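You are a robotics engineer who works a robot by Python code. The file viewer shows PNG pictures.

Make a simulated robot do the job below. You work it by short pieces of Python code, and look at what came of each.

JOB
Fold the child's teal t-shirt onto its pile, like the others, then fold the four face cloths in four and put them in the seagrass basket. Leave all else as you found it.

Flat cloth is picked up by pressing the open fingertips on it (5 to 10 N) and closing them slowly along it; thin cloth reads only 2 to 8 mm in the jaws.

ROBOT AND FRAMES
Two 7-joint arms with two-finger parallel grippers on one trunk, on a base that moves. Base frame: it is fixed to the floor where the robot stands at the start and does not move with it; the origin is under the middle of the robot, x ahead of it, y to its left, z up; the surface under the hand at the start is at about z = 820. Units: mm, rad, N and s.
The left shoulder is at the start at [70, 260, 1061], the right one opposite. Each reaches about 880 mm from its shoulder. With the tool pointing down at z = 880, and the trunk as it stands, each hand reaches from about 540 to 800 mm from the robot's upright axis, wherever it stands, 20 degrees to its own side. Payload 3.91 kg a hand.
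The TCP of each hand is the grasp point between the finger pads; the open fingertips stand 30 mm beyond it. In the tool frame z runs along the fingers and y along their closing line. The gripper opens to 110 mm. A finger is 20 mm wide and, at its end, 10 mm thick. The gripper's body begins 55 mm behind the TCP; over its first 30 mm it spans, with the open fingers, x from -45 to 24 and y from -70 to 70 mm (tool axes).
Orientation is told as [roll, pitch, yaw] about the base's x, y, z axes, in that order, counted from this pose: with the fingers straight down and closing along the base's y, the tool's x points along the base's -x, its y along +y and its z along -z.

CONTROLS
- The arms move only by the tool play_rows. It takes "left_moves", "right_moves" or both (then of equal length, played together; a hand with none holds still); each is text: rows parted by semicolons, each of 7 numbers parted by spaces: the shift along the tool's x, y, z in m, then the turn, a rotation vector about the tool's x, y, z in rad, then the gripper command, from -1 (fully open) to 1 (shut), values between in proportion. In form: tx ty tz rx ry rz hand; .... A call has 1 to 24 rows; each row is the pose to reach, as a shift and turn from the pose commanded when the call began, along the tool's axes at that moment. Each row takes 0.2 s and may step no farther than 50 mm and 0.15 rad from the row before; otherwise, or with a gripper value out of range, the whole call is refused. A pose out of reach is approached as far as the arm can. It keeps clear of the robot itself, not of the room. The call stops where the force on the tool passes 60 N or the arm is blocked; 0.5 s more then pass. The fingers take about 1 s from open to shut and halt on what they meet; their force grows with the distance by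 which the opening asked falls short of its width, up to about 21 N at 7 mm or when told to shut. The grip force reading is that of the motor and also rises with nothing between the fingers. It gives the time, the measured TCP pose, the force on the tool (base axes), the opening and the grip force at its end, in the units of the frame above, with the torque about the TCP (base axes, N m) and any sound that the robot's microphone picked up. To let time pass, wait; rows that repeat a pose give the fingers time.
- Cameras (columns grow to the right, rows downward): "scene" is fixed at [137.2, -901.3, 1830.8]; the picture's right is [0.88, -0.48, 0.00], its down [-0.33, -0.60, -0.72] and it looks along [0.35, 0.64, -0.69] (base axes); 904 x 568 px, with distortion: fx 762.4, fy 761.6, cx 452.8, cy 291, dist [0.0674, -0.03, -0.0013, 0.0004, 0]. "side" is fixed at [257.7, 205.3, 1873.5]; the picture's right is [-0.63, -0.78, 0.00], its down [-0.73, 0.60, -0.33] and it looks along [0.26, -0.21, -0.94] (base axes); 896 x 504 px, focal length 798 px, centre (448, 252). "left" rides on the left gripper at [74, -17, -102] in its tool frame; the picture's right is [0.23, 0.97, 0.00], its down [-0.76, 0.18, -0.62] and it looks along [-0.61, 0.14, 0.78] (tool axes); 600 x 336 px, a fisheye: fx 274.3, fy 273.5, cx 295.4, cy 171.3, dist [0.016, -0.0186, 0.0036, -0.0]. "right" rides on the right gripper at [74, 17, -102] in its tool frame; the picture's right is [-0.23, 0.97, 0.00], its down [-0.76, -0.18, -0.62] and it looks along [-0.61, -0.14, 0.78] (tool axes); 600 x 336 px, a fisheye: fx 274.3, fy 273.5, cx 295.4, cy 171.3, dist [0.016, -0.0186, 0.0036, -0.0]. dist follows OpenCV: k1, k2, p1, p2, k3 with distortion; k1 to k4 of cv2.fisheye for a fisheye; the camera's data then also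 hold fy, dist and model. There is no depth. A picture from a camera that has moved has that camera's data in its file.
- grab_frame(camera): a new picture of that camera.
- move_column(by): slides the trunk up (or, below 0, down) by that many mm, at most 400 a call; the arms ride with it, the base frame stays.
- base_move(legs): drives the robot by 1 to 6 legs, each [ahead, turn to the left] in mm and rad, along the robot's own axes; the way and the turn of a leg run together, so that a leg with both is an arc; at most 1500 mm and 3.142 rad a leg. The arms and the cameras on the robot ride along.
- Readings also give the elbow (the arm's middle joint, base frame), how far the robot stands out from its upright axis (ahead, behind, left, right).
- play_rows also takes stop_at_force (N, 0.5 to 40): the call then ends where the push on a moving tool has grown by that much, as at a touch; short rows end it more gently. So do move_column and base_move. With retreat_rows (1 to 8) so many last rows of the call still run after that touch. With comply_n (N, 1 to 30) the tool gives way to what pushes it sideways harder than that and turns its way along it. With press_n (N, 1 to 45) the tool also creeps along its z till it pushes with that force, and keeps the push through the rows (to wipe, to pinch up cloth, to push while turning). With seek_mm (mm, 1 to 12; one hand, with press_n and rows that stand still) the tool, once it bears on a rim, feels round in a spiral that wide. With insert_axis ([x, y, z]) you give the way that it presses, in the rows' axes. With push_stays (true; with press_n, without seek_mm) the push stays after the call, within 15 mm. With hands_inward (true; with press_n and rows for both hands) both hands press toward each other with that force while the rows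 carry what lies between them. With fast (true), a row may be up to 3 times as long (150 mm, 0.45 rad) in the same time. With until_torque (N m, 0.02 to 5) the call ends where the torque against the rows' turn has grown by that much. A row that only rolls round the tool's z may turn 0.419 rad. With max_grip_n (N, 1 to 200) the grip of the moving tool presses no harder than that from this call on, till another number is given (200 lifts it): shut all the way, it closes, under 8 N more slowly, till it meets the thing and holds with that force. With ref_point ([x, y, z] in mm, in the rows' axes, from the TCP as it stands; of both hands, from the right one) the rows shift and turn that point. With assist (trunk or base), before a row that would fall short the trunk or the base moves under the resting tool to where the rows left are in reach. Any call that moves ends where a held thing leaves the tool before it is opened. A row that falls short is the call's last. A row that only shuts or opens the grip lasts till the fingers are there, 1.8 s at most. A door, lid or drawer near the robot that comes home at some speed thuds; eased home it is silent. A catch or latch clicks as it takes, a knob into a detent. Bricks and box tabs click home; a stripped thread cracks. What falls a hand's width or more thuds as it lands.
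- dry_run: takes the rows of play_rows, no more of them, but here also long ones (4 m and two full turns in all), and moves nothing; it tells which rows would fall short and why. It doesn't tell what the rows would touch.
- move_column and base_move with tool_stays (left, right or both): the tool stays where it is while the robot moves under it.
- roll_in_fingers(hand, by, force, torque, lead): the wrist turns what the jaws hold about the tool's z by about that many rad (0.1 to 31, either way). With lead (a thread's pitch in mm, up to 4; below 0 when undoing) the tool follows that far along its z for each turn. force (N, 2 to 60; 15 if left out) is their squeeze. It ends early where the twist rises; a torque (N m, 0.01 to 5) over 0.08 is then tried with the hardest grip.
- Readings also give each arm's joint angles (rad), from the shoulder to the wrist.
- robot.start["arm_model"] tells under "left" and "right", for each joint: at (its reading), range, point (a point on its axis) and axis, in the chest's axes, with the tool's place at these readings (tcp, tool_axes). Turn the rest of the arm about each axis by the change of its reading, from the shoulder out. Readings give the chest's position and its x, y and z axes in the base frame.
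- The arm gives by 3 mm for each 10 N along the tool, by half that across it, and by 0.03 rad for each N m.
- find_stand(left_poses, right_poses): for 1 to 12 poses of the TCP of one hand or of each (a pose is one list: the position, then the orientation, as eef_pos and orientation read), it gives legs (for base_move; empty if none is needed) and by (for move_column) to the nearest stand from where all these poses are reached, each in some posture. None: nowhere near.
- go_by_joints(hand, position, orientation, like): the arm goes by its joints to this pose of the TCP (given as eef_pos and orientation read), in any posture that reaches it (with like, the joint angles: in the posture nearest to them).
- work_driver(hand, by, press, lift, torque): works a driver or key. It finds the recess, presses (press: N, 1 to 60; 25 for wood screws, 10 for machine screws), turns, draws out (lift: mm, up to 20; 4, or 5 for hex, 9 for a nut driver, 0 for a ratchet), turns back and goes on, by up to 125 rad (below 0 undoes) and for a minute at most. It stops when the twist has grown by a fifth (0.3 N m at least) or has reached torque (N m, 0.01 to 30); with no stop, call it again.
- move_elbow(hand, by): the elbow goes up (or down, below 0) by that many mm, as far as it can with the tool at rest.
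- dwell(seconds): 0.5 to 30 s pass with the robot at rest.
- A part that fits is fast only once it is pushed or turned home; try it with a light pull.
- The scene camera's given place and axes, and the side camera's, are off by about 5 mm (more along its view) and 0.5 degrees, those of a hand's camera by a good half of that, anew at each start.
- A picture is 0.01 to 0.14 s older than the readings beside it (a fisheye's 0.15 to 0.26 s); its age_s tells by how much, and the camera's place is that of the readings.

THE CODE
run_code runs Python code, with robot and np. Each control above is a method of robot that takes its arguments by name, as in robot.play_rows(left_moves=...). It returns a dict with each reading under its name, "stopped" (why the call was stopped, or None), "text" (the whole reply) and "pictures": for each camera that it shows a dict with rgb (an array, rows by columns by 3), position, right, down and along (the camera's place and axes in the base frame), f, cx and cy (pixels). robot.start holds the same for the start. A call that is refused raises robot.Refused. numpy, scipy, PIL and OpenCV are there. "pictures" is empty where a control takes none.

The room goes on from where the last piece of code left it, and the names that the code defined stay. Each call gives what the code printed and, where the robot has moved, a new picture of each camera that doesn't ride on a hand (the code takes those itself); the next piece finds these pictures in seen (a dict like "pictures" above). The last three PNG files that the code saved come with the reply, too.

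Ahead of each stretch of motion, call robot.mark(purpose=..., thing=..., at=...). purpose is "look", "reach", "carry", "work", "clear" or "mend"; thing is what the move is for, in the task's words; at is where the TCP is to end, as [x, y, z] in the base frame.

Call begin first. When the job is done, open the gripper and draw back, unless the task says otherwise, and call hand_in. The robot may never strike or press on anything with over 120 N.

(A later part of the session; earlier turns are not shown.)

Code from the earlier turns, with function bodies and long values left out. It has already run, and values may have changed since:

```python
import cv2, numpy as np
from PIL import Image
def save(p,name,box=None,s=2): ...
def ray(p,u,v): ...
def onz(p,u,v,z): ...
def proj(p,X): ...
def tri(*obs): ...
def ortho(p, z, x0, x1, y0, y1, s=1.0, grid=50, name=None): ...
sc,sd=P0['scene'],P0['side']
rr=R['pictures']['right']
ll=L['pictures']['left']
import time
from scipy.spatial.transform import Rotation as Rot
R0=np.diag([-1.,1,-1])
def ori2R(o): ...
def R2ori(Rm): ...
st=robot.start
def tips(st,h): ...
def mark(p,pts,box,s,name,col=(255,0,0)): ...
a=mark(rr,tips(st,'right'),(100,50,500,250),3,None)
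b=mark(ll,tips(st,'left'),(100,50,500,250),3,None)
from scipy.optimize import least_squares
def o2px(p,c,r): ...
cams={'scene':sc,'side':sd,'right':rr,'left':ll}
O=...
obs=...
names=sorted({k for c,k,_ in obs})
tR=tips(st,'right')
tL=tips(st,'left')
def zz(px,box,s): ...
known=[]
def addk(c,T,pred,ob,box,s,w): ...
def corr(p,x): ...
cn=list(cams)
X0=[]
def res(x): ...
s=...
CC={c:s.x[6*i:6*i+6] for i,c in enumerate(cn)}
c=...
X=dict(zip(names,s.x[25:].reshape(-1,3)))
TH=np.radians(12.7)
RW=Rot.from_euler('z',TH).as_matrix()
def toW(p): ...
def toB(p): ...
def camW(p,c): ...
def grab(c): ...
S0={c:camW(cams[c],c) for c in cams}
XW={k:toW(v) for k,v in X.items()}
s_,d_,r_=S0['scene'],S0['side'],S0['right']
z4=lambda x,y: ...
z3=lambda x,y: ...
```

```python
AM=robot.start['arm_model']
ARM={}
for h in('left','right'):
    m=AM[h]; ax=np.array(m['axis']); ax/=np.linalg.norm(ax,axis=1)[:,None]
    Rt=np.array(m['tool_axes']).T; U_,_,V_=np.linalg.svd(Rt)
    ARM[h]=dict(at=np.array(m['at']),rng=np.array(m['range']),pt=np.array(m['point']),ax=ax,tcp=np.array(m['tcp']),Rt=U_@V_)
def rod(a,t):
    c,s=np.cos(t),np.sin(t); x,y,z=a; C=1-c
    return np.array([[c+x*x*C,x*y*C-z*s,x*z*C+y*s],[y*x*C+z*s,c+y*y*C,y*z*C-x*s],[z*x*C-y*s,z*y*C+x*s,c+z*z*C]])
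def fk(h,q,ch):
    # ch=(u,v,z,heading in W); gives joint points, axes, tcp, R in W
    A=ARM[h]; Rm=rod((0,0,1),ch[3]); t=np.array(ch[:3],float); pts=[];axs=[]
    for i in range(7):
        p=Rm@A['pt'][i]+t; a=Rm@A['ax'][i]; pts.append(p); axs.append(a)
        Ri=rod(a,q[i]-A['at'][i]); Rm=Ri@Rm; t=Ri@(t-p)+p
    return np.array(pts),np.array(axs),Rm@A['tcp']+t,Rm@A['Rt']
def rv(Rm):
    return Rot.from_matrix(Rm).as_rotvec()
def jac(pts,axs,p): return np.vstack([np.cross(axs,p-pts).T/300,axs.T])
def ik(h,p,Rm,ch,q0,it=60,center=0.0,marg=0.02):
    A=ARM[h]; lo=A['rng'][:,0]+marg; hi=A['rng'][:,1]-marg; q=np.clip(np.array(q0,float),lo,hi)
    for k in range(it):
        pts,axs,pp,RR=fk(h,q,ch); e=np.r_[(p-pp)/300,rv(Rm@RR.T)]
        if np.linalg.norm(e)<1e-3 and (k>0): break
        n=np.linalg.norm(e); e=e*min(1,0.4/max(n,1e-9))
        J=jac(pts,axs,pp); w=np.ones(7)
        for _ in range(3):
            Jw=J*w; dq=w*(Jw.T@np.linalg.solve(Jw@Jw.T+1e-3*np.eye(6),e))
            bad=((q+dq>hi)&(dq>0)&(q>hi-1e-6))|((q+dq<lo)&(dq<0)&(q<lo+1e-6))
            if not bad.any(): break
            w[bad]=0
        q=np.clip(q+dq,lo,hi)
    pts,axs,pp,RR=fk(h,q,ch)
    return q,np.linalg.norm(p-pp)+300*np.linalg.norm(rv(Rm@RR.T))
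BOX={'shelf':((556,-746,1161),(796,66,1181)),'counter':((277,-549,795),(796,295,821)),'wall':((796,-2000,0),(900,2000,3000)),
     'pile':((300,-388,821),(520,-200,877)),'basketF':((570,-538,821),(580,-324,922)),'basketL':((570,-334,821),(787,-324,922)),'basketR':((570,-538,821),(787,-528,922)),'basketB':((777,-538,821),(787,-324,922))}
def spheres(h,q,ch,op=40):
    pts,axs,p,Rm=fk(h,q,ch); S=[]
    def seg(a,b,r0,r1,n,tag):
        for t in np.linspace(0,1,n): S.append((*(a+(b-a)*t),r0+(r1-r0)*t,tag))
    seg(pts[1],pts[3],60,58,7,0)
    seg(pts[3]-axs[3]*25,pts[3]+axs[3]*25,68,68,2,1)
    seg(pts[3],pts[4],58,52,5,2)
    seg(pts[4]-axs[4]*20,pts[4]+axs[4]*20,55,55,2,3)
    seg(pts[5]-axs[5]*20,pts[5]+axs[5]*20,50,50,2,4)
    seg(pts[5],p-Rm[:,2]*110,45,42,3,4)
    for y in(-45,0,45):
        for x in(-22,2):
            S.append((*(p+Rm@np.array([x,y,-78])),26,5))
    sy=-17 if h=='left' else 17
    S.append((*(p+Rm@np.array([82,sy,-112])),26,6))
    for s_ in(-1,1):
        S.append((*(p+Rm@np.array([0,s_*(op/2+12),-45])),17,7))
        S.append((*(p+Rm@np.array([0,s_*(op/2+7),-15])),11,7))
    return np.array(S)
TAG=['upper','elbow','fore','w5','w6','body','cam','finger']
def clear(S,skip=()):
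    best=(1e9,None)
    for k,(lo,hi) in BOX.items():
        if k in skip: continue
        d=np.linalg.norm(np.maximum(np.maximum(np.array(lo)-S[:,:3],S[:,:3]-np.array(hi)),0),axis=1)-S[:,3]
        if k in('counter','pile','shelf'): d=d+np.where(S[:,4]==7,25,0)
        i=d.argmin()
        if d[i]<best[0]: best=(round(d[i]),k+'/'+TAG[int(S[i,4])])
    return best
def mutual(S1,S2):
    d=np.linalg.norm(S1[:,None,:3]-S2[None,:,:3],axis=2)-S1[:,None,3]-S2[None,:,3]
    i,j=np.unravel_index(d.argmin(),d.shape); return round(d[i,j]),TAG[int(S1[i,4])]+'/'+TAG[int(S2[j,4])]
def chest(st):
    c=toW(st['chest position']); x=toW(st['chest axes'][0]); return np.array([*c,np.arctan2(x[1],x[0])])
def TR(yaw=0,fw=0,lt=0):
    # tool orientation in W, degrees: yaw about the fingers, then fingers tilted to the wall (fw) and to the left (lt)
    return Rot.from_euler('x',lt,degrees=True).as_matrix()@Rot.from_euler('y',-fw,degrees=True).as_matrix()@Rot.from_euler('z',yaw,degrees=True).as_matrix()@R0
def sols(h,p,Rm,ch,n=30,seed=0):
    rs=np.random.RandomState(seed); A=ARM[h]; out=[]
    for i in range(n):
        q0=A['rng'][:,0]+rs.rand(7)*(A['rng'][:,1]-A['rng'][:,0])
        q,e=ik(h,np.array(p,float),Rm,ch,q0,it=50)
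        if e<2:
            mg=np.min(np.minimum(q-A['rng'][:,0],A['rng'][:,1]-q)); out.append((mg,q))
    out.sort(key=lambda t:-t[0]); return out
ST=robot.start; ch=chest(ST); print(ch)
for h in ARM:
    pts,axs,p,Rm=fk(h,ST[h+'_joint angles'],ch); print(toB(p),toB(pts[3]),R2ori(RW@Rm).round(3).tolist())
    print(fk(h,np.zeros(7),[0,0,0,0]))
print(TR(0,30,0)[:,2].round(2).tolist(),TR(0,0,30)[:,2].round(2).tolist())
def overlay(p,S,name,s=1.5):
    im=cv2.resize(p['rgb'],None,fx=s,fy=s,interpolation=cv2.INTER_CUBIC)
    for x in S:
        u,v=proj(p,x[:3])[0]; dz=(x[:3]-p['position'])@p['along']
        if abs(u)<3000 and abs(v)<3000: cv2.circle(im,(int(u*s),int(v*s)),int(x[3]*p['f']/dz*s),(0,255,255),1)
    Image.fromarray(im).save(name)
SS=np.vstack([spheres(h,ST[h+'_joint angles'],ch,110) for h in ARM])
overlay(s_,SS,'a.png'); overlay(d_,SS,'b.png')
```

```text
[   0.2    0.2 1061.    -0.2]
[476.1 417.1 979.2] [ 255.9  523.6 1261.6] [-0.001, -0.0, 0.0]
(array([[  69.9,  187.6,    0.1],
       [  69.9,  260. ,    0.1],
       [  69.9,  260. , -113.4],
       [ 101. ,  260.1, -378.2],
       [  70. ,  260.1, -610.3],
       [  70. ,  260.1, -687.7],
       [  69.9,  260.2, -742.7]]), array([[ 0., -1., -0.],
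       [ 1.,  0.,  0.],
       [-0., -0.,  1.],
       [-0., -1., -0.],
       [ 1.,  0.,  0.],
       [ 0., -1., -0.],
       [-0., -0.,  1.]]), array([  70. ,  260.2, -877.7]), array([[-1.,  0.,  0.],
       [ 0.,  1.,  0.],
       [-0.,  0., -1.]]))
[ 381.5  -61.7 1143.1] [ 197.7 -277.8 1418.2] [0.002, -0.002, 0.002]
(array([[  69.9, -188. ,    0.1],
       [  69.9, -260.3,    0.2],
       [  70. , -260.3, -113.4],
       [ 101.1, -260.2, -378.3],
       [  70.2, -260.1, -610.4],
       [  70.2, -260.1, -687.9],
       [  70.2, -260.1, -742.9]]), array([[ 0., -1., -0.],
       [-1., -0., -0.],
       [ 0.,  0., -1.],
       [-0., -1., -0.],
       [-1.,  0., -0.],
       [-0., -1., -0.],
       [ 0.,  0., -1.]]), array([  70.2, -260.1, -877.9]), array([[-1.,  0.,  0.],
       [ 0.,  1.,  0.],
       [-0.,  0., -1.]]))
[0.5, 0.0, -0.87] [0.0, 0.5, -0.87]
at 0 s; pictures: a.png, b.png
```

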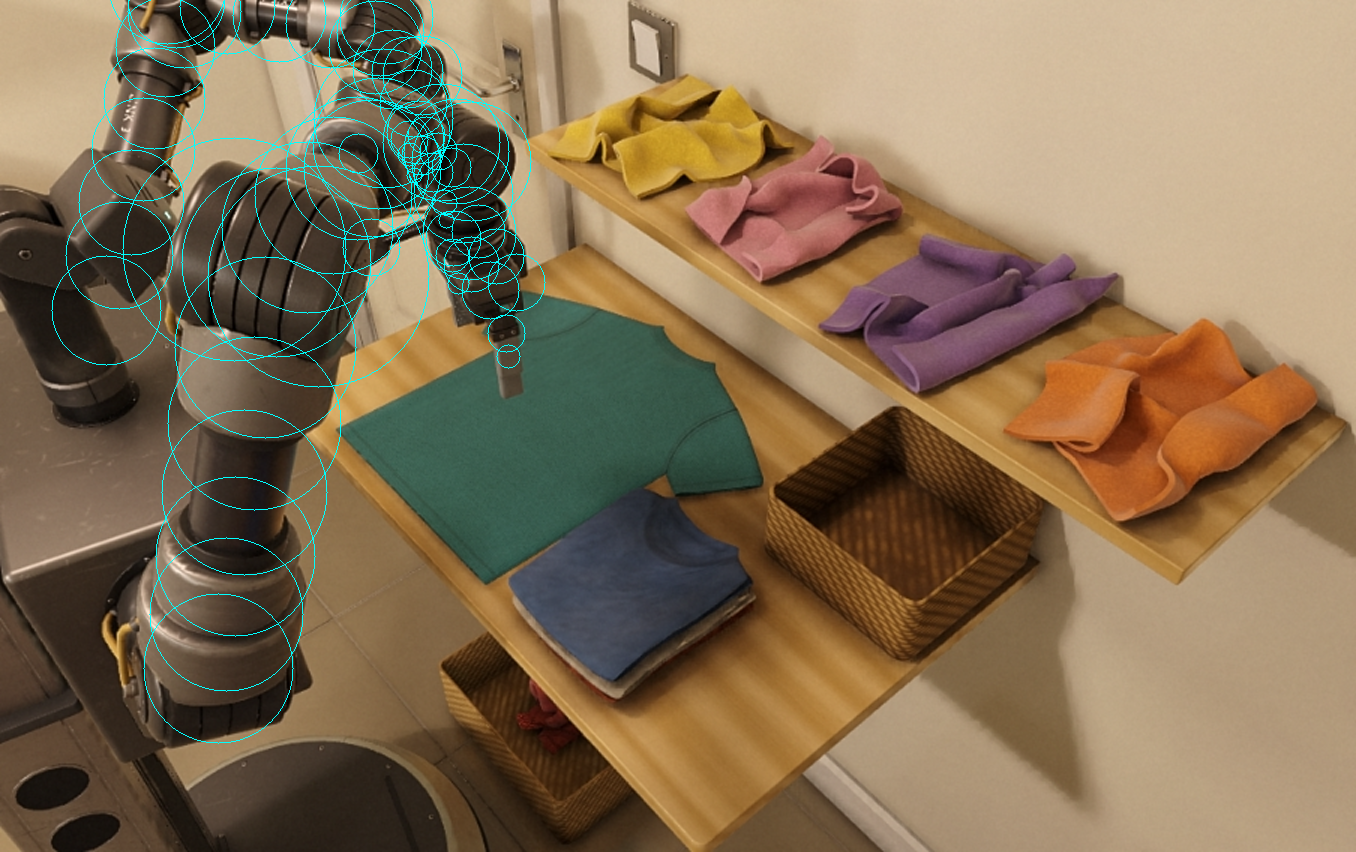

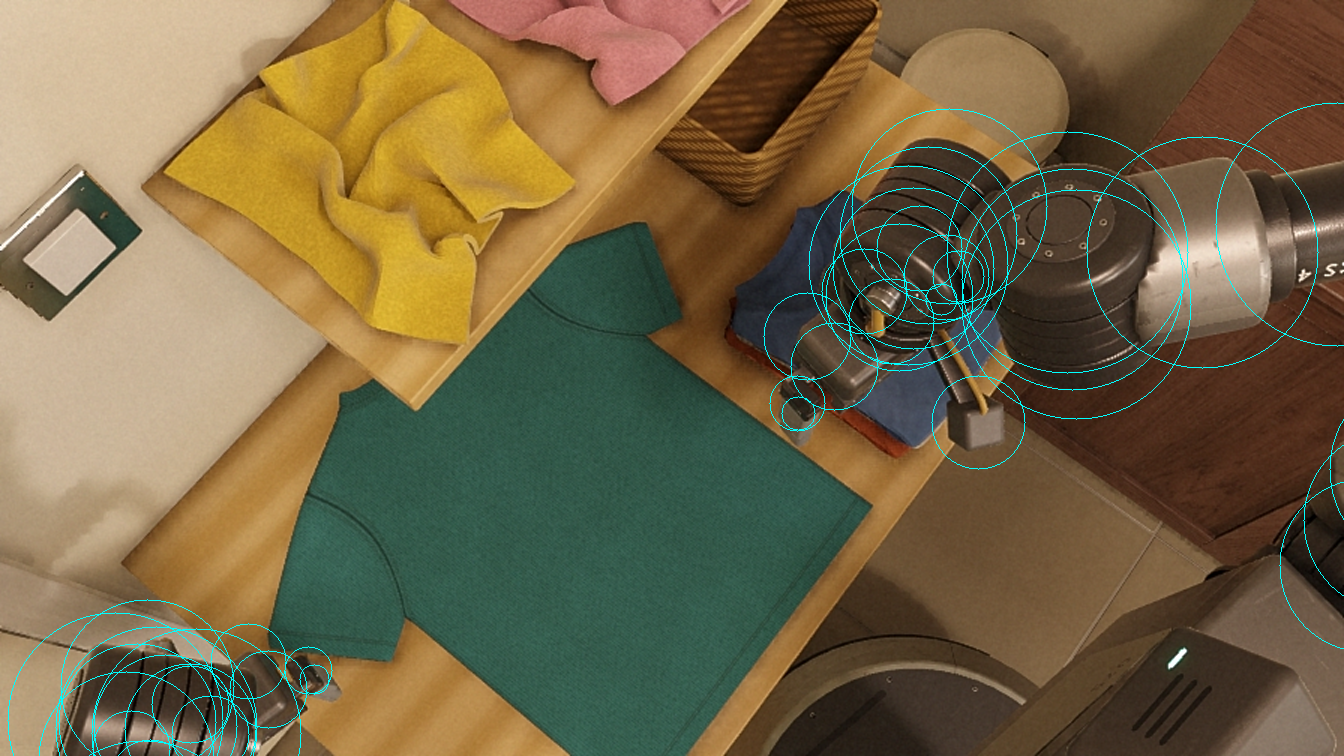

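```python
def brod(a,t):
    K=np.zeros(a.shape[:-1]+(3,3)); K[...,0,1]=-a[...,2];K[...,0,2]=a[...,1];K[...,1,0]=a[...,2];K[...,1,2]=-a[...,0];K[...,2,0]=-a[...,1];K[...,2,1]=a[...,0]
    return np.eye(3)+np.sin(t)[...,None,None]*K+(1-np.cos(t))[...,None,None]*(K@K)
def bfk(h,Q,ch):
    A=ARM[h]; N=len(Q); Rm=np.tile(rod((0,0,1),ch[3]),(N,1,1)); t=np.tile(np.array(ch[:3],float),(N,1)); pts=np.zeros((N,7,3)); axs=np.zeros((N,7,3))
    for i in range(7):
        p=Rm@A['pt'][i]+t; a=Rm@A['ax'][i]; pts[:,i]=p; axs[:,i]=a
        Ri=brod(a,Q[:,i]-A['at'][i]); Rm=Ri@Rm; t=np.einsum('nij,nj->ni',Ri,t-p)+p
    return pts,axs,Rm@A['tcp']+t,Rm@A['Rt']
def bik(h,p,Rm,ch,Q,it=40,cen=0.0):
    A=ARM[h]; lo=A['rng'][:,0]+.01; hi=A['rng'][:,1]-.01; Q=np.clip(Q,lo,hi)
    for k in range(it):
        pts,axs,pp,RR=bfk(h,Q,ch); e=np.hstack([(p-pp)/300,Rot.from_matrix(Rm@RR.transpose(0,2,1)).as_rotvec()])
        n=np.linalg.norm(e,axis=1,keepdims=True)
        if k==it-1: break
        e=e*np.minimum(1,.5/np.maximum(n,1e-9))
        J=np.concatenate([np.cross(axs,pp[:,None]-pts)/300,axs],2).transpose(0,2,1); w=np.ones_like(Q)
        g=(np.exp(-(Q-lo)/.15)-np.exp(-(hi-Q)/.15))*cen*(k<it-3)
        for _ in range(2):
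            Jw=J*w[:,None,:]; g=g*w
            dq=g+w*np.einsum('nji,nj->ni',Jw,np.linalg.solve(Jw@Jw.transpose(0,2,1)+5e-4*np.eye(6),(e-np.einsum('nij,nj->ni',Jw,g))[...,None])[...,0])
            w[((Q>=hi-1e-9)&(dq>0))|((Q<=lo+1e-9)&(dq<0))]=0
        Q=np.clip(Q+dq,lo,hi)
    return Q,n[:,0]*300
def marg(h,Q): 
    A=ARM[h]; return np.minimum(Q-A['rng'][:,0],A['rng'][:,1]-Q).min(-1)
def bsph(h,Q,ch,op=40):
    pts,axs,p,Rm=bfk(h,Q,ch); C=[];RT=[]
    def seg(a,b,r0,r1,n,tag):
        for t in np.linspace(0,1,n): C.append(a+(b-a)*t); RT.append((r0+(r1-r0)*t,tag))
    seg(pts[:,2],pts[:,3],55,52,5,0)
    seg(pts[:,3]-axs[:,3]*22,pts[:,3]+axs[:,3]*22,62,62,2,1)
    seg(pts[:,3],pts[:,4],52,45,5,2)
    seg(pts[:,4]-axs[:,4]*20,pts[:,4]+axs[:,4]*20,48,48,2,3)
    seg(pts[:,5]-axs[:,5]*22,pts[:,5]+axs[:,5]*22,46,46,2,4)
    seg(pts[:,5],p-Rm[:,:,2]*110,42,38,3,4)
    def loc(x,r,tag): C.append(p+Rm@np.array(x,float)); RT.append((r,tag))
    for y in(-45,0,45):
        for x in(-22,2): loc([x,y,-78],26,5)
    loc([82,-17 if h=='left' else 17,-112],24,6)
    for s_ in(-1,1): loc([0,s_*(op/2+12),-45],17,7); loc([0,s_*(op/2+7),-15],11,7)
    C=np.stack(C,1); return np.concatenate([C,np.tile(np.array(RT),(len(Q),1,1))],2)
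def bclear(S,ch=None):
    best=np.full(len(S),1e9)
    bx=list(BOX.items())
    for k,(lo,hi) in bx:
        d=np.linalg.norm(np.maximum(np.maximum(np.array(lo)-S[...,:3],S[...,:3]-np.array(hi)),0),axis=2)-S[...,3]
        if k in('counter','pile','shelf'): d=d+np.where(S[...,4]==7,40,0)
        best=np.minimum(best,d.min(1))
    if ch is not None:
        Lc=(S[...,:3]-np.array(ch[:3]))@rod((0,0,1),ch[3])
        for lo,hi in(((-200,-190,-300),(150,190,90)),((-20,-90,90),(170,90,330))):
            d=np.linalg.norm(np.maximum(np.maximum(np.array(lo)-Lc,Lc-np.array(hi)),0),axis=2)-S[...,3]
            d[:,:2]+=100
            best=np.minimum(best,d.min(1))
    return best
def seeds(h,n,seed=0):
    A=ARM[h]; return A['rng'][:,0]+np.random.RandomState(seed).rand(n,7)*(A['rng'][:,1]-A['rng'][:,0])
def track(h,path,ch,Q0=None,n=40,cen=0.15):
    # path: list of (tcp,R). gives joint paths, min margin, min clearance, max error
    Q=seeds(h,n) if Q0 is None else np.atleast_2d(np.array(Q0,float))
    Qs=[];M=[];Cl=[];E=[]
    for i,(p,Rm) in enumerate(path):
        Q,e=bik(h,p,Rm,ch,Q,it=35 if(i==0 and Q0 is None) else 8,cen=cen)
        Qs.append(Q);M.append(marg(h,Q));Cl.append(bclear(bsph(h,Q,ch),ch));E.append(e)
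    return np.stack(Qs,1),np.stack(M,1),np.stack(Cl,1),np.stack(E,1)
def best(h,path,ch,n=40):
    Qs,M,Cl,E=track(h,path,ch,n=n); sc_=np.minimum(M.min(1),Cl.min(1)/100)-np.maximum(E.max(1)-2,0)/30
    i=sc_.argmax(); return sc_[i],Qs[i],M[i].min(),Cl[i].min()
def tip2tcp(t,Rm): return np.array(t,float)-30*Rm[:,2]
ZC=821
def foldpath(u,v0,v1,H,yaw,fw0,fw1,lt0,lt1,n=9):
    out=[]
    for t in np.linspace(0,1,n):
        a=np.pi*t; Rm=TR(yaw,fw0+(fw1-fw0)*t,lt0+(lt1-lt0)*t)
        out.append((tip2tcp([u,(v0+v1)/2-(v1-v0)/2*np.cos(a),ZC+H*np.sin(a)+15*t],Rm),Rm))
    return out
t0=time.time()
for cu in(0,-100):
  for cz in(1161,1261,1361,1425):
    ch=[cu,0,cz,0]; line=f'{cu} {cz}: '
    for nm,h,args,fw in(('Rfar','right',(625,-232,66,110),20),('Lnear','left',(322,-148,-18,55),0),('Lfar','left',(625,242,-56,110),20),('Rnear','right',(322,158,28,55),0)):
        sg=-np.sign(args[2]-args[1]); line+=f' | {nm}'
        for yaw in(0,90,180,-90):
            b=best(h,foldpath(*args,yaw,fw,fw,0,sg*40),ch,n=30); line+=f' {b[0]:.2f}'
    print(line)
print(time.time()-t0)
```

```text
0 1161:  | Rfar -4.38 -9.64 -9.59 -11.80 | Lnear -1.98 -0.47 -1.99 -1.98 | Lfar -3.15 -8.45 -13.23 -11.84 | Rnear -2.19 -0.59 -0.59 -0.59
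0 1261:  | Rfar -2.33 -2.39 -2.54 -1.60 | Lnear -1.18 -0.80 -0.80 -0.80 | Lfar -2.23 -2.13 -1.41 -1.41 | Rnear -1.36 -0.94 -3.62 -2.31
0 1361:  | Rfar -5.22 -6.65 -3.67 -3.24 | Lnear -0.41 0.01 0.01 0.01 | Lfar -5.04 -2.91 -3.46 -4.22 | Rnear -0.35 -0.54 -0.21 -0.19
0 1425:  | Rfar -5.86 -6.79 -4.44 -3.98 | Lnear 0.03 0.02 0.02 0.02 | Lfar -6.20 -3.73 -4.24 -4.76 | Rnear -0.23 -0.29 -0.21 -0.13
-100 1161:  | Rfar -3.62 -3.26 -3.35 -3.60 | Lnear -0.63 0.00 -0.04 0.00 | Lfar -3.95 -4.51 -3.11 -3.83 | Rnear -0.47 -1.62 -1.69 -1.69
-100 1261:  | Rfar -4.41 -4.56 -4.07 -6.34 | Lnear -0.49 -0.51 -0.52 -1.26 | Lfar -4.46 -4.95 -3.85 -6.04 | Rnear -0.43 -0.33 -1.70 -0.33
-100 1361:  | Rfar -6.82 -6.83 -5.15 -6.57 | Lnear -0.84 -0.84 -0.90 -0.84 | Lfar -6.52 -6.43 -4.94 -6.16 | Rnear -1.02 -0.48 -1.84 -0.82
-100 1425:  | Rfar -7.29 -7.27 -5.86 -6.96 | Lnear -0.91 -0.20 -0.92 -0.91 | Lfar -7.36 -6.71 -6.71 -7.04 | Rnear -0.92 -0.86 -0.74 -0.42
5.117938041687012
at 0 s; pictures: none, as the robot has not moved
```

```python
print('floor basket',onz(s_,*z4(385,1248),0),[ (z,onz(s_,*z4(375,1140),z),onz(s_,*z4(52,775),z)) for z in(130,160,200)])
print('bin',onz(d_,657,68,300),'cabinet',onz(d_,810,360,0))
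import itertools
t0=time.time(); RES=[]
for cu,cz,hd in itertools.product((60,0,-60),(1161,1261,1361,1425),(-12.7,-25,-40)):
    ch=[cu,0,cz,np.radians(hd)]; bf=[];bn=[]
    for yaw in(0,90,180,-90):
        for fw in(0,20,35):
            b=best('left',foldpath(625,242,-56,100,yaw,fw,fw,0,20),ch,n=24); bf.append((round(b[0],2),yaw,fw))
        for fw in(0,-15):
            b=best('right',foldpath(322,158,28,55,yaw,fw,fw,0,20),ch,n=24); bn.append((round(b[0],2),yaw,fw))
    print(cu,cz,hd,[(float(a),b,c) for a,b,c in sorted(bf)[::-1][:3]],'|',[(float(a),b,c) for a,b,c in sorted(bn)[::-1][:3]])
print(time.time()-t0)
```

```text
floor basket [392.3 -92.4   0. ] [(130, array([396. , -92.3, 130. ]), array([392.3, 257.2, 130. ])), (160, array([ 387.8, -106.7,  160. ]), array([384.2, 236.6, 160. ])), (200, array([ 377. , -125.8,  200. ]), array([373.5, 209.2, 200. ]))]
bin [ 533.3 -932.2  300. ] cabinet [-151.  -694.3    0. ]
60 1161 -12.7 [(0.02, 180, 35), (0.02, 90, 35), (-0.25, 180, 20)] | [(-5.67, -90, 0), (-6.06, 180, -15), (-6.22, 0, 0)]
60 1161 -25 [(-0.28, 180, 20), (-0.28, 90, 20), (-0.45, 180, 35)] | [(-4.6, 0, 0), (-5.4, 180, 0), (-5.41, -90, 0)]
60 1161 -40 [(-0.75, 180, 0), (-0.75, 90, 0), (-0.75, -90, 0)] | [(-6.26, 0, 0), (-6.27, -90, 0), (-6.52, 0, -15)]
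60 1261 -12.7 [(-0.07, 180, 35), (-0.07, 90, 35), (-0.07, -90, 35)] | [(-2.29, 0, -15), (-2.4, 180, 0), (-2.4, 90, 0)]
60 1261 -25 [(-0.13, 180, 35), (-0.13, 90, 35), (-0.13, -90, 35)] | [(-2.97, -90, 0), (-3.01, 180, 0), (-3.15, 90, 0)]
60 1261 -40 [(-0.44, 180, 0), (-0.44, 90, 0), (-0.44, -90, 0)] | [(-4.13, 180, 0), (-5.41, 0, 0), (-5.86, -90, 0)]
60 1361 -12.7 [(0.19, 0, 35), (0.19, -90, 35), (0.18, 90, 35)] | [(-0.6, 90, 0), (-0.6, -90, 0), (-0.61, 180, 0)]
60 1361 -25 [(0.14, 90, 35), (0.14, 0, 35), (0.14, -90, 35)] | [(-1.67, 180, 0), (-1.97, -90, 0), (-2.32, 90, 0)]
60 1361 -40 [(0.09, 180, 35), (0.09, 0, 35), (0.08, -90, 35)] | [(-3.12, 90, 0), (-3.14, -90, 0), (-3.33, 180, 0)]
60 1425 -12.7 [(0.18, 180, 35), (0.17, -90, 35), (0.16, 90, 35)] | [(-0.73, 180, 0), (-0.74, -90, 0), (-0.75, 90, 0)]
60 1425 -25 [(0.2, 180, 35), (0.19, 90, 35), (0.18, -90, 35)] | [(-1.97, -90, 0), (-2.14, 0, 0), (-2.21, 90, 0)]
60 1425 -40 [(0.14, 180, 35), (0.14, 90, 35), (0.14, 0, 35)] | [(-3.37, -90, 0), (-3.98, 180, 0), (-4.43, 0, 0)]
0 1161 -12.7 [(0.12, 180, 35), (0.12, 90, 35), (0.12, -90, 35)] | [(-2.39, 0, -15), (-4.07, -90, 0), (-6.87, 180, 0)]
0 1161 -25 [(0.04, 180, 35), (0.04, 90, 35), (0.04, -90, 35)] | [(-6.47, 90, 0), (-6.52, 180, 0), (-6.94, 0, -15)]
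0 1161 -40 [(-0.48, 180, 0), (-0.48, 90, 0), (-0.48, -90, 0)] | [(-7.5, 180, 0), (-7.9, -90, 0), (-9.26, 90, 0)]
0 1261 -12.7 [(0.1, 0, 35), (0.1, -90, 35), (0.08, 90, 35)] | [(-2.69, 0, -15), (-3.2, 180, 0), (-3.22, -90, 0)]
0 1261 -25 [(0.01, 90, 35), (0.01, 0, 35), (0.01, -90, 35)] | [(-4.2, -90, -15), (-4.27, 0, 0), (-5.24, -90, 0)]
0 1261 -40 [(-0.21, 180, 35), (-0.21, 90, 35), (-0.21, -90, 35)] | [(-6.51, 180, 0), (-8.62, 180, -15), (-8.71, -90, -15)]
0 1361 -12.7 [(0.24, 0, 35), (0.21, -90, 35), (0.16, 180, 35)] | [(-1.46, 0, 0), (-1.59, 90, 0), (-1.63, -90, 0)]
0 1361 -25 [(0.19, 90, 35), (0.18, 0, 35), (0.17, -90, 35)] | [(-2.96, -90, 0), (-3.57, 180, 0), (-5.66, 0, 0)]
0 1361 -40 [(0.14, -90, 35), (0.13, 180, 35), (0.12, 0, 35)] | [(-8.56, 180, 0), (-9.39, 0, 0), (-9.89, -90, 0)]
0 1425 -12.7 [(0.19, 180, 35), (0.17, 90, 35), (0.15, 0, 35)] | [(-1.45, 0, 0), (-1.53, -90, 0), (-1.76, 180, 0)]
0 1425 -25 [(0.29, -90, 35), (0.26, 90, 35), (0.24, 0, 35)] | [(-2.84, -90, 0), (-3.92, 180, 0), (-5.5, 90, 0)]
0 1425 -40 [(0.22, -90, 35), (0.2, 180, 35), (0.18, 90, 35)] | [(-7.34, -90, 0), (-9.0, 0, -15), (-9.97, 180, 0)]
-60 1161 -12.7 [(0.11, 180, 35), (0.11, 90, 35), (0.1, -90, 35)] | [(-2.49, 0, 0), (-2.73, 0, -15), (-4.53, 180, 0)]
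-60 1161 -25 [(0.07, 180, 35), (0.07, 90, 35), (0.07, -90, 35)] | [(-6.87, 180, 0), (-7.63, 180, -15), (-7.92, 0, 0)]
-60 1161 -40 [(-0.08, 180, 35), (-0.08, 90, 35), (-0.08, -90, 35)] | [(-8.08, 180, 0), (-9.13, 90, -15), (-9.39, -90, 0)]
-60 1261 -12.7 [(0.23, 0, 35), (0.19, 90, 35), (0.19, -90, 35)] | [(-2.83, 0, 0), (-3.28, 0, -15), (-3.39, -90, 0)]
-60 1261 -25 [(0.13, 0, 35), (0.13, -90, 35), (0.09, 180, 35)] | [(-4.06, 0, 0), (-5.9, 180, 0), (-6.36, -90, 0)]
-60 1261 -40 [(0.06, 90, 35), (0.06, 0, 35), (0.06, -90, 35)] | [(-8.45, 0, -15), (-8.98, 180, -15), (-10.54, 180, 0)]
-60 1361 -12.7 [(0.24, -90, 35), (0.22, 0, 35), (0.18, 90, 35)] | [(-2.72, 90, 0), (-3.64, 0, 0), (-3.9, 180, -15)]
-60 1361 -25 [(0.24, 0, 35), (0.23, -90, 35), (0.18, 90, 35)] | [(-6.11, 0, 0), (-6.41, 0, -15), (-7.86, -90, 0)]
-60 1361 -40 [(0.22, -90, 35), (0.18, 90, 35), (0.18, 0, 35)] | [(-9.23, 0, -15), (-10.78, 90, 0), (-11.35, 90, -15)]
-60 1425 -12.7 [(-0.16, -90, 35), (-0.2, 0, 35), (-0.21, 180, 35)] | [(-2.03, -90, 0), (-4.35, 0, 0), (-4.79, 0, -15)]
-60 1425 -25 [(0.3, 0, 35), (0.29, 90, 35), (0.26, -90, 35)] | [(-6.59, 0, 0), (-7.1, 0, -15), (-8.26, 180, 0)]
-60 1425 -40 [(0.33, -90, 35), (0.31, 0, 35), (0.3, 90, 35)] | [(-9.72, 0, -15), (-10.25, 0, 0), (-10.92, 180, -15)]
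26.5089328289032
at 0 s; pictures: none, as the robot has not moved
```

```python
t0=time.time()
for cu,cz,hd in itertools.product((40,0,-60),(1161,1261,1361,1425),(10,20,30,40)):
    ch=[cu,0,cz,np.radians(hd)]; bf=[];bn=[]
    for yaw in(0,90,-90):
        for fw in(20,35):
          for lt0,lt1 in((0,-20),(20,-20)):
            b=best('right',foldpath(625,242,-56,100,yaw,fw,fw,lt0,lt1),ch,n=24); bf.append((round(b[0],2),yaw,fw,lt0))
        for fw in(0,-15):
            b=best('left',foldpath(322,158,28,55,yaw,fw,fw,0,20),ch,n=24); bn.append((round(b[0],2),yaw,fw))
    print(cu,cz,hd,[(float(a),*b) for a,*b in sorted(bf)[::-1][:3]],'|',[(float(a),b,c) for a,b,c in sorted(bn)[::-1][:3]])
print(time.time()-t0)
```

```text
40 1161 10 [(0.06, 0, 35, 20), (0.04, -90, 35, 20), (-0.25, 0, 20, 20)] | [(0.01, 90, -15), (0.01, 0, -15), (-0.69, 90, 0)]
40 1161 20 [(-0.1, 90, 35, 0), (-0.1, 0, 35, 0), (-0.1, -90, 35, 0)] | [(-1.76, 90, -15), (-1.78, -90, -15), (-1.82, 0, -15)]
40 1161 30 [(-0.3, 90, 35, 0), (-0.3, 0, 35, 0), (-0.3, -90, 35, 0)] | [(-3.0, 0, -15), (-3.91, 0, 0), (-6.19, 90, -15)]
40 1161 40 [(-0.46, 0, 35, 0), (-0.46, -90, 35, 0), (-0.48, 0, 20, 0)] | [(-7.51, -90, 0), (-7.52, 90, 0), (-8.79, 0, 0)]
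40 1261 10 [(0.08, -90, 35, 20), (0.04, 90, 35, 0), (0.04, 0, 35, 0)] | [(-0.18, 0, -15), (-0.18, -90, -15), (-0.19, 90, -15)]
40 1261 20 [(0.02, -90, 35, 20), (-0.04, 90, 35, 20), (-0.1, 0, 35, 20)] | [(-1.98, 0, 0), (-1.99, 90, 0), (-4.52, 90, -15)]
40 1261 30 [(-0.34, 90, 35, 0), (-0.34, 0, 35, 0), (-0.34, -90, 35, 0)] | [(-3.1, 90, 0), (-3.1, 90, -15), (-3.17, 0, 0)]
40 1261 40 [(-0.44, 0, 35, 0), (-0.44, -90, 35, 0), (-0.48, 0, 20, 20)] | [(-4.15, 0, 0), (-4.46, 90, -15), (-4.72, -90, 0)]
40 1361 10 [(0.15, 0, 35, 20), (0.06, 90, 35, 20), (0.0, -90, 35, 20)] | [(-0.27, 90, -15), (-0.62, 90, 0), (-0.62, 0, 0)]
40 1361 20 [(0.18, 90, 35, 0), (0.18, 0, 35, 0), (0.15, -90, 35, 0)] | [(-1.67, 90, 0), (-1.67, -90, 0), (-1.73, 0, 0)]
40 1361 30 [(0.15, 0, 35, 20), (0.13, 90, 35, 20), (0.13, 90, 35, 0)] | [(-2.61, 90, 0), (-2.97, 90, -15), (-2.97, 0, -15)]
40 1361 40 [(0.14, 90, 35, 20), (0.09, 90, 35, 0), (0.09, 0, 35, 0)] | [(-1.55, 0, 0), (-1.55, -90, 0), (-1.71, 90, 0)]
40 1425 10 [(-0.29, -90, 35, 20), (-0.52, 0, 35, 20), (-0.58, 90, 35, 20)] | [(-0.31, 90, 0), (-0.31, 0, 0), (-0.31, -90, 0)]
40 1425 20 [(0.15, 0, 35, 20), (0.14, 90, 35, 20), (-0.04, -90, 35, 20)] | [(-0.49, 90, 0), (-0.49, 0, 0), (-0.49, -90, 0)]
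40 1425 30 [(0.17, 90, 35, 0), (0.15, 90, 35, 20), (0.15, 0, 35, 20)] | [(-0.54, 90, 0), (-0.54, 0, 0), (-0.54, -90, 0)]
40 1425 40 [(-0.02, 0, 35, 20), (-0.09, 0, 35, 0), (-0.1, -90, 35, 0)] | [(-0.54, 90, 0), (-0.54, 0, 0), (-0.54, -90, 0)]
0 1161 10 [(0.13, 90, 35, 20), (0.12, -90, 35, 20), (0.06, 0, 35, 20)] | [(-0.01, 90, -15), (-0.01, 0, -15), (-0.01, -90, -15)]
0 1161 20 [(0.0, 0, 35, 0), (-0.01, 0, 35, 20), (-0.01, -90, 35, 0)] | [(-1.64, 0, -15), (-1.98, -90, 0), (-1.99, 90, 0)]
0 1161 30 [(-0.19, 90, 35, 0), (-0.19, 0, 35, 0), (-0.19, -90, 35, 0)] | [(-3.32, 0, -15), (-7.54, 90, 0), (-8.15, -90, -15)]
0 1161 40 [(-0.38, 0, 35, 0), (-0.38, -90, 35, 0), (-0.48, 0, 20, 0)] | [(-4.58, 0, 0), (-6.33, 0, -15), (-8.73, 90, -15)]
0 1261 10 [(0.14, 90, 35, 20), (0.12, -90, 35, 20), (0.11, 0, 35, 20)] | [(-0.24, 90, -15), (-0.24, 0, -15), (-0.24, -90, -15)]
0 1261 20 [(0.11, -90, 35, 20), (0.1, 90, 35, 20), (0.03, -90, 35, 0)] | [(-1.86, 90, 0), (-1.86, 0, 0), (-1.86, -90, 0)]
0 1261 30 [(0.04, 90, 35, 20), (0.03, -90, 35, 20), (-0.04, 0, 35, 20)] | [(-3.1, 90, 0), (-3.17, 0, 0), (-3.68, 0, -15)]
0 1261 40 [(-0.09, 90, 35, 20), (-0.09, 0, 35, 20), (-0.09, -90, 35, 20)] | [(-3.96, 0, 0), (-4.78, 90, -15), (-4.78, 0, -15)]
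0 1361 10 [(0.07, 0, 35, 20), (0.05, 90, 35, 20), (0.01, -90, 35, 20)] | [(-0.46, 90, 0), (-0.46, 0, 0), (-1.08, 0, -15)]
0 1361 20 [(0.15, 90, 35, 20), (0.13, 90, 35, 0), (0.13, 0, 35, 0)] | [(-1.62, 90, 0), (-1.62, -90, 0), (-1.66, 0, 0)]
0 1361 30 [(0.2, -90, 35, 0), (0.18, 90, 35, 0), (0.18, 0, 35, 0)] | [(-1.61, -90, 0), (-1.66, 0, 0), (-1.77, 90, 0)]
0 1361 40 [(0.16, 90, 35, 20), (0.16, -90, 35, 20), (0.15, 90, 35, 0)] | [(-1.08, -90, 0), (-1.23, 0, 0), (-1.55, 90, 0)]
0 1425 10 [(-1.03, -90, 35, 20), (-1.37, 90, 35, 20), (-1.38, 0, 35, 20)] | [(-0.24, 90, 0), (-0.33, 0, 0), (-0.33, -90, 0)]
0 1425 20 [(0.14, 90, 35, 20), (0.07, -90, 35, 20), (0.06, 0, 35, 20)] | [(-0.54, 90, 0), (-0.54, 0, 0), (-0.54, -90, 0)]
0 1425 30 [(0.21, -90, 35, 0), (0.2, 90, 35, 0), (0.2, 0, 35, 0)] | [(-0.54, 90, 0), (-0.54, 0, 0), (-0.54, -90, 0)]
0 1425 40 [(0.18, 90, 35, 20), (0.17, 90, 35, 0), (0.17, 0, 35, 20)] | [(-1.37, -90, 0), (-1.46, 0, 0), (-1.99, 90, 0)]
-60 1161 10 [(0.1, -90, 35, 20), (-0.09, 90, 35, 20), (-0.21, 0, 35, 20)] | [(-0.25, 90, 0), (-0.25, 0, 0), (-0.25, -90, 0)]
-60 1161 20 [(0.14, -90, 35, 20), (0.08, -90, 35, 0), (0.05, 90, 35, 20)] | [(-1.77, 90, 0), (-1.77, -90, 0), (-1.82, 0, 0)]
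-60 1161 30 [(0.03, 0, 35, 0), (0.02, 0, 35, 20), (-0.0, -90, 35, 20)] | [(-3.56, 0, 0), (-3.71, 90, -15), (-3.71, 0, -15)]
-60 1161 40 [(-0.23, 0, 35, 0), (-0.24, -90, 35, 0), (-0.26, 0, 35, 20)] | [(-4.7, 0, 0), (-5.96, 0, -15), (-7.35, 90, -15)]
-60 1261 10 [(0.12, 90, 35, 20), (0.11, 0, 35, 20), (0.06, -90, 35, 20)] | [(-0.43, 90, 0), (-0.43, 0, 0), (-0.43, -90, 0)]
-60 1261 20 [(0.19, 0, 35, 20), (0.19, -90, 35, 20), (0.17, 0, 35, 0)] | [(-1.98, 0, 0), (-2.88, 0, -15), (-5.75, 90, -15)]
-60 1261 30 [(0.16, -90, 35, 20), (0.14, 90, 35, 20), (0.09, -90, 35, 0)] | [(-3.26, 0, 0), (-3.84, 90, -15), (-3.99, 90, 0)]
-60 1261 40 [(0.1, -90, 35, 20), (0.09, 90, 35, 20), (0.05, 0, 35, 20)] | [(-4.94, 90, 0), (-5.38, 90, -15), (-5.69, -90, 0)]
-60 1361 10 [(-1.06, -90, 35, 20), (-1.13, 0, 35, 20), (-1.91, 90, 20, 20)] | [(-1.13, 0, 0), (-1.83, 90, 0), (-1.9, 0, -15)]
-60 1361 20 [(0.17, -90, 35, 20), (0.16, 90, 35, 20), (0.14, 0, 35, 20)] | [(-0.85, 90, 0), (-0.88, 0, 0), (-0.92, -90, 0)]
-60 1361 30 [(0.22, 90, 35, 0), (0.22, -90, 35, 0), (0.19, 90, 35, 20)] | [(-1.2, 0, 0), (-1.21, -90, 0), (-1.22, 90, 0)]
-60 1361 40 [(0.23, 0, 35, 0), (0.22, 90, 35, 0), (0.22, -90, 35, 0)] | [(-3.49, 0, 0), (-3.65, 90, 0), (-3.71, -90, 0)]
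-60 1425 10 [(-2.22, 90, 35, 20), (-2.72, 0, 35, 20), (-3.31, 0, 20, 20)] | [(0.01, 90, 0), (-0.39, 0, 0), (-0.39, -90, 0)]
-60 1425 20 [(-0.73, 90, 35, 20), (-0.95, 0, 35, 20), (-1.22, -90, 35, 20)] | [(-0.43, 90, 0), (-0.45, -90, 0), (-0.5, 0, 0)]
-60 1425 30 [(0.2, 0, 35, 20), (0.19, 90, 35, 20), (0.18, -90, 35, 20)] | [(-1.57, 90, 0), (-1.6, 0, 0), (-1.69, -90, 0)]
-60 1425 40 [(0.3, 90, 35, 0), (0.3, 0, 35, 0), (0.22, -90, 35, 0)] | [(-3.15, 90, 0), (-3.69, 0, 0), (-5.0, -90, 0)]
32.8734917640686
at 0 s; pictures: none, as the robot has not moved
```

```python
np.set_printoptions(suppress=True,precision=2,linewidth=170)
print('chest top corners',[onz(s_,3,388,z) for z in(1120,1140,1160)])
print(onz(d_,853,371,1140),onz(d_,800,385,1140))
for cz in(1261,1361,1425):
  for hd in(0,20):
    ch=[0,0,cz,np.radians(hd)]
    for tip,Rm in(((322,158,821),TR(0,0,0)),((322,93,880),TR(0,0,10)),((322,28,836),TR(0,0,20)),((322,28,836),TR(0,20,20))):
        Q,e=bik('left',tip2tcp(tip,Rm),Rm,ch,seeds('left',80),it=60,cen=.1); ok=e<2
        if not ok.any(): print(cz,hd,tip,'none',e.min()); continue
        Q=Q[ok]; m=marg('left',Q); c=bclear(bsph('left',Q,ch),ch); c2=bclear(bsph('left',Q,ch)); i=np.argmax(np.minimum(m,c/100))
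        print(cz,hd,tip,Q[i],round(m[i],2),round(c[i]),round(c2[i]),fk('left',Q[i],ch)[0][3].round())
```

```text
chest top corners [array([ -80.73, -134.3 , 1120.  ]), array([ -80.24, -156.13, 1140.  ]), array([ -79.75, -177.96, 1160.  ])]
[  84.11 -200.55 1140.  ] [ 116.31 -158.3  1140.  ]
1261 0 (322, 158, 821) [ 1.54  0.24 -2.23  2.27 -1.05 -0.44 -2.79] 0.21 66 74 [ 442.  328. 1230.]
1261 0 (322, 93, 880) [ 1.74 -0.11 -2.16  2.22 -1.12 -0.1  -2.48] 0.29 66 128 [ 441.  192. 1305.]
1261 0 (322, 28, 836) [ 1.57 -0.37 -2.16  1.82 -1.29  0.06 -2.55] 0.03 66 75 [ 414.  100. 1245.]
1261 0 (322, 28, 836) none 36.468143167358846
1261 20 (322, 158, 821) [ 1.78 -0.25 -2.49  2.   -0.6  -0.16 -2.99] 0.01 74 74 [ 353.  286. 1312.]
1261 20 (322, 93, 880) [ 1.71 -0.35 -2.06  1.9  -1.19  0.01 -2.85] 0.05 69 128 [ 354.  239. 1295.]
1261 20 (322, 28, 836) none 58.198557475766506
1261 20 (322, 28, 836) none 78.60427968181925
1361 0 (322, 158, 821) [-0.15  0.09 -0.42  2.03  0.07 -1.86  0.36] 0.15 25 74 [ 42. 281. 983.]
1361 0 (322, 93, 880) [ 1.45 -0.1  -2.25  1.99 -1.15 -0.28 -2.64] 0.31 76 128 [ 439.  200. 1298.]
1361 0 (322, 28, 836) [ 1.29 -0.36 -2.25  1.54 -1.31 -0.12 -2.74] 0.04 75 75 [ 397.  104. 1246.]
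1361 0 (322, 28, 836) none 6.557015078779091
1361 20 (322, 158, 821) [ 1.14  0.06 -1.93  1.69 -1.24 -0.47  2.84] 0.16 74 74 [ 297.  380. 1191.]
1361 20 (322, 93, 880) [ 1.46 -0.38 -2.22  1.7  -1.15 -0.14 -2.98] 0.02 79 128 [ 350.  231. 1306.]
1361 20 (322, 28, 836) none 3.268195973601241
1361 20 (322, 28, 836) [ 0.56 -0.16 -1.87  1.56  0.63 -1.92  0.78] 0.09 -6 68 [ 185.  250. 1044.]
1425 0 (322, 158, 821) [-0.14  0.12 -0.53  1.83  0.4  -1.66  0.14] 0.35 38 74 [  45.  289. 1047.]
1425 0 (322, 93, 880) [ 1.29 -0.08 -2.29  1.8  -1.12 -0.36 -2.79] 0.21 103 128 [ 425.  207. 1303.]
1425 0 (322, 28, 836) [ 1.12 -0.36 -2.31  1.3  -1.27 -0.19 -2.9 ] 0.04 66 75 [ 373.  105. 1257.]
1425 0 (322, 28, 836) [ 0.35  0.09 -1.45  1.59 -0.17 -1.83  1.5 ] 0.18 23 68 [ 205.  262. 1071.]
1425 20 (322, 158, 821) [ 1.05  0.04 -2.03  1.49 -1.05 -0.48  2.67] 0.33 74 74 [ 285.  365. 1226.]
1425 20 (322, 93, 880) [ 1.07 -0.24 -1.94  1.43 -1.46 -0.48  2.99] 0.01 70 127 [ 309.  264. 1241.]
1425 20 (322, 28, 836) [ 0.31 -0.34 -0.99  1.06 -0.92 -1.81  1.59] 0.07 -54 75 [ 142.  170. 1098.]
1425 20 (322, 28, 836) [ 0.43 -0.13 -1.66  1.39 -0.   -1.7   1.21] 0.27 -23 68 [ 146.  246. 1086.]
at 0 s; pictures: none, as the robot has not moved
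```

```python
def fpath(u,v0,v1,H,yaw,fw0,fw1,lt1,n=7):
    out=[]
    for t in np.linspace(0,1,n):
        a=np.pi*t; Rm=TR(yaw,fw0+(fw1-fw0)*min(1,2*t),lt1*t)
        out.append((tip2tcp([u,(v0+v1)/2-(v1-v0)/2*np.cos(a),ZC+H*np.sin(a)+15*t],Rm),Rm))
    return out
t0=time.time(); RES=[]
for hf,hn in(('left','right'),('right','left')):
  for cu,cv,cz,hd in itertools.product((40,-60,-160),(-100,0,100,200,300),(1161,1300,1425),(-40,-20,0,20)):
    ch=[cu,cv,cz,np.radians(hd)]
    bf=max([(best(hf,fpath(625,240,-30,90,yaw,fw0,35,20),ch,n=16)[0],yaw,fw0) for yaw in(0,180) for fw0 in(25,)])
    if bf[0]<0: continue
    bn=max([(best(hn,fpath(322,150,50,45,yaw,fw,fw,25),ch,n=16)[0],yaw,fw) for yaw in(0,180) for fw in(-15,0,20)])
    RES.append((min(bf[0],bn[0]),hf,cu,cv,cz,hd,bf,bn))
RES.sort(key=lambda r:-r[0])
for r in RES[:30]: print(round(r[0],2),*r[1:6],np.array(r[6]),np.array(r[7]))
print(time.time()-t0)
```

```text
0.17 left 40 200 1425 -40 [  0.23 180.    25.  ] [ 0.17  0.   20.  ]
0.01 left -60 200 1300 -40 [  0.15 180.    25.  ] [ 0.01  0.   20.  ]
-0.06 left 40 0 1425 0 [  0.14 180.    25.  ] [-0.06  0.    0.  ]
-0.07 left 40 0 1161 0 [  0.01 180.    25.  ] [ -0.07   0.   -15.  ]
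-0.08 left 40 -100 1300 20 [  0.16 180.    25.  ] [ -0.08 180.    20.  ]
-0.08 left -60 0 1161 0 [ 0.07  0.   25.  ] [ -0.08 180.     0.  ]
-0.09 left 40 100 1425 -20 [ 0.22  0.   25.  ] [-0.09  0.   20.  ]
-0.25 left 40 200 1300 -20 [  0.09 180.    25.  ] [-0.25  0.   20.  ]
-0.25 left 40 0 1300 0 [  0.21 180.    25.  ] [ -0.25   0.   -15.  ]
-0.3 left -60 0 1300 0 [  0.13 180.    25.  ] [ -0.3 180.   20. ]
-0.35 left -60 100 1300 -20 [  0.24 180.    25.  ] [-0.35  0.   20.  ]
-0.37 left 40 200 1300 -40 [ 0.04  0.   25.  ] [ -0.37 180.    20.  ]
-0.39 left 40 100 1425 -40 [ 0.23  0.   25.  ] [-0.39  0.   20.  ]
-0.44 left 40 -100 1161 20 [ 0.07  0.   25.  ] [-0.44  0.    0.  ]
-0.48 left 40 100 1300 -20 [  0.07 180.    25.  ] [-0.48  0.   20.  ]
-0.54 left 40 0 1300 -20 [ 0.08  0.   25.  ] [ -0.54 180.    20.  ]
-0.54 left 40 0 1425 -20 [ 0.29  0.   25.  ] [ -0.54 180.    20.  ]
-0.54 right 40 100 1425 20 [  0.22 180.    25.  ] [ -0.54 180.    20.  ]
-0.75 left -60 200 1161 -20 [  0.02 180.    25.  ] [-0.75  0.    0.  ]
-0.75 right -60 100 1300 20 [  0.2 180.   25. ] [-0.75  0.   20.  ]
-0.81 left 40 100 1161 -20 [  0.07 180.    25.  ] [ -0.81   0.   -15.  ]
-1.01 left -160 100 1161 -20 [  0.18 180.    25.  ] [-1.01  0.   20.  ]
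-1.04 left -60 200 1161 -40 [ 0.01  0.   25.  ] [-1.04  0.   20.  ]
-1.12 left -60 100 1425 -40 [ 0.29  0.   25.  ] [ -1.12 180.    20.  ]
-1.13 right -60 100 1425 20 [ 0.03  0.   25.  ] [ -1.13 180.    20.  ]
-1.17 left -60 100 1161 -20 [  0.13 180.    25.  ] [ -1.17 180.    20.  ]
-1.25 left -60 0 1300 -20 [ 0.25  0.   25.  ] [-1.25  0.   20.  ]
-1.26 left -60 100 1300 -40 [ 0.14  0.   25.  ] [ -1.26 180.    20.  ]
-1.29 right 40 200 1425 0 [  0.06 180.    25.  ] [ -1.29 180.    20.  ]
-1.41 left 40 -100 1300 0 [ 0.15  0.   25.  ] [-1.41  0.   20.  ]
36.147459983825684
at 0 s; pictures: none, as the robot has not moved
```

```python
ch=[40,200,1425,np.radians(-20)]
path=fpath(322,150,50,45,0,0,0,25)
Qs,M,Cl,E=track('right',path,ch,n=16)
for i in range(16): print(Qs[i,0],Qs[i,-1],M[i].min().round(2),Cl[i].round(),E[i].round())
```

```text
[-0.14 -0.39  0.32  0.04 -1.46  2.   -2.99] [ 0.2  -0.39  1.09  0.04 -1.46  2.   -2.99] 0.01 [-54. -54. -54. -13. -35. -49. -54.] [432. 451. 471. 548. 541. 548. 554.]
[ 2.96  2.56 -2.56  2.5   0.57  2.   -1.12] [ 2.96  2.56 -2.56  2.5   0.79  2.   -1.22] 0.01 [145. 147. 149. 149. 150. 151. 151.] [801. 770. 739. 712. 694. 687. 688.]
[-0.5  -0.39 -0.32  2.48  1.46 -1.11  2.99] [ 1.21 -0.39  2.56  1.57  1.06 -0.33  2.99] 0.01 [-54. -54.  80.  70.  68.  57.  42.] [507. 388. 405. 161. 126.  94.  69.]
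[ 0.13 -0.39  2.56  2.5  -1.46 -0.99  1.24] [ 1.34 -0.39  2.56  2.5  -1.46 -1.61 -1.93] 0.01 [-54. -41. -33.  70.  31.  72.  80.] [961. 713. 662. 368. 442. 497. 512.]
[ 1.23 -0.39 -2.47  1.6  -0.82 -0.36 -2.99] [ 1.4  -0.19 -2.56  1.9  -0.48 -0.48 -2.99] 0.01 [73. 80. 83. 89. 86. 90. 93.] [ 29.  18.  17.  35.  61.  88. 114.]
[ 1.23 -0.39 -2.47  1.6  -0.82 -0.36 -2.99] [ 1.4  -0.19 -2.56  1.9  -0.48 -0.48 -2.99] 0.01 [73. 80. 83. 89. 86. 90. 93.] [ 29.  18.  17.  35.  61.  88. 114.]
[ 0.08 -0.15 -0.72  1.45 -1.02 -1.64  1.4 ] [-0.17 -0.38 -0.01  1.73  0.16 -1.72 -0.53] 0.02 [-44. -50. -54. -54. -54. -54. -54.] [0. 0. 0. 0. 0. 0. 0.]
[ 1.23 -0.39 -2.47  1.6  -0.82 -0.36 -2.99] [ 1.4  -0.19 -2.56  1.9  -0.48 -0.48 -2.99] 0.01 [73. 80. 83. 89. 86. 90. 93.] [ 29.  18.  17.  35.  61.  88. 114.]
[ 0.07 -0.14 -0.73  1.47 -0.94 -1.64  1.33] [-0.17 -0.38 -0.01  1.73  0.16 -1.72 -0.53] 0.02 [-41. -49. -54. -54. -54. -54. -54.] [0. 0. 0. 0. 0. 0. 0.]
[ 0.12 -0.14 -1.22  1.44  1.07 -1.64 -0.2 ] [-0.1  -0.27 -0.29  1.67  0.93 -1.76 -1.  ] 0.13 [-45. -29. -14.  -8. -18. -40. -53.] [0. 0. 0. 0. 0. 0. 0.]
[ 1.09 -0.39  2.56  1.48  0.94 -0.44  2.99] [ 1.21 -0.39  2.56  1.57  1.06 -0.33  2.99] 0.01 [-3. 19. 42. 59. 63. 57. 42.] [232. 217. 193. 161. 126.  94.  69.]
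[ 0.09 -0.09 -1.15  1.51  0.68 -1.64  0.12] [-0.14 -0.31 -0.2   1.7   0.67 -1.74 -0.84] 0.09 [-31. -22. -15. -17. -31. -49. -54.] [0. 0. 0. 0. 0. 0. 0.]
[ 0.12 -0.14 -1.22  1.44  1.09 -1.64 -0.21] [-0.1  -0.27 -0.29  1.67  0.94 -1.76 -1.  ] 0.13 [-46. -29. -14.  -8. -18. -40. -53.] [0. 0. 0. 0. 0. 0. 0.]
[ 1.41 -0.39  2.56  2.5  -1.46 -1.48 -1.25] [ 1.19 -0.39  2.56  1.35  1.   -0.15 -2.99] 0.01 [81. 70. 77. 82. 41. 35. 22.] [586. 472. 627. 293. 136. 105.  80.]
[ 2.96  2.56 -2.56  2.5   0.58  2.   -1.13] [ 2.96  2.56 -2.56  2.5   0.79  2.   -1.22] 0.01 [145. 147. 149. 149. 150. 151. 151.] [801. 770. 739. 712. 694. 687. 688.]
[ 2.96  2.56  0.87  1.93 -1.46 -1.6   2.99] [ 2.96  2.56  2.17  2.5  -1.46 -1.42 -2.99] 0.01 [ 36. 157.  -9.   8. -35. -43. -46.] [ 736. 1210.  572.  458.  413.  405.  406.]
at 0 s; pictures: none, as the robot has not moved
```

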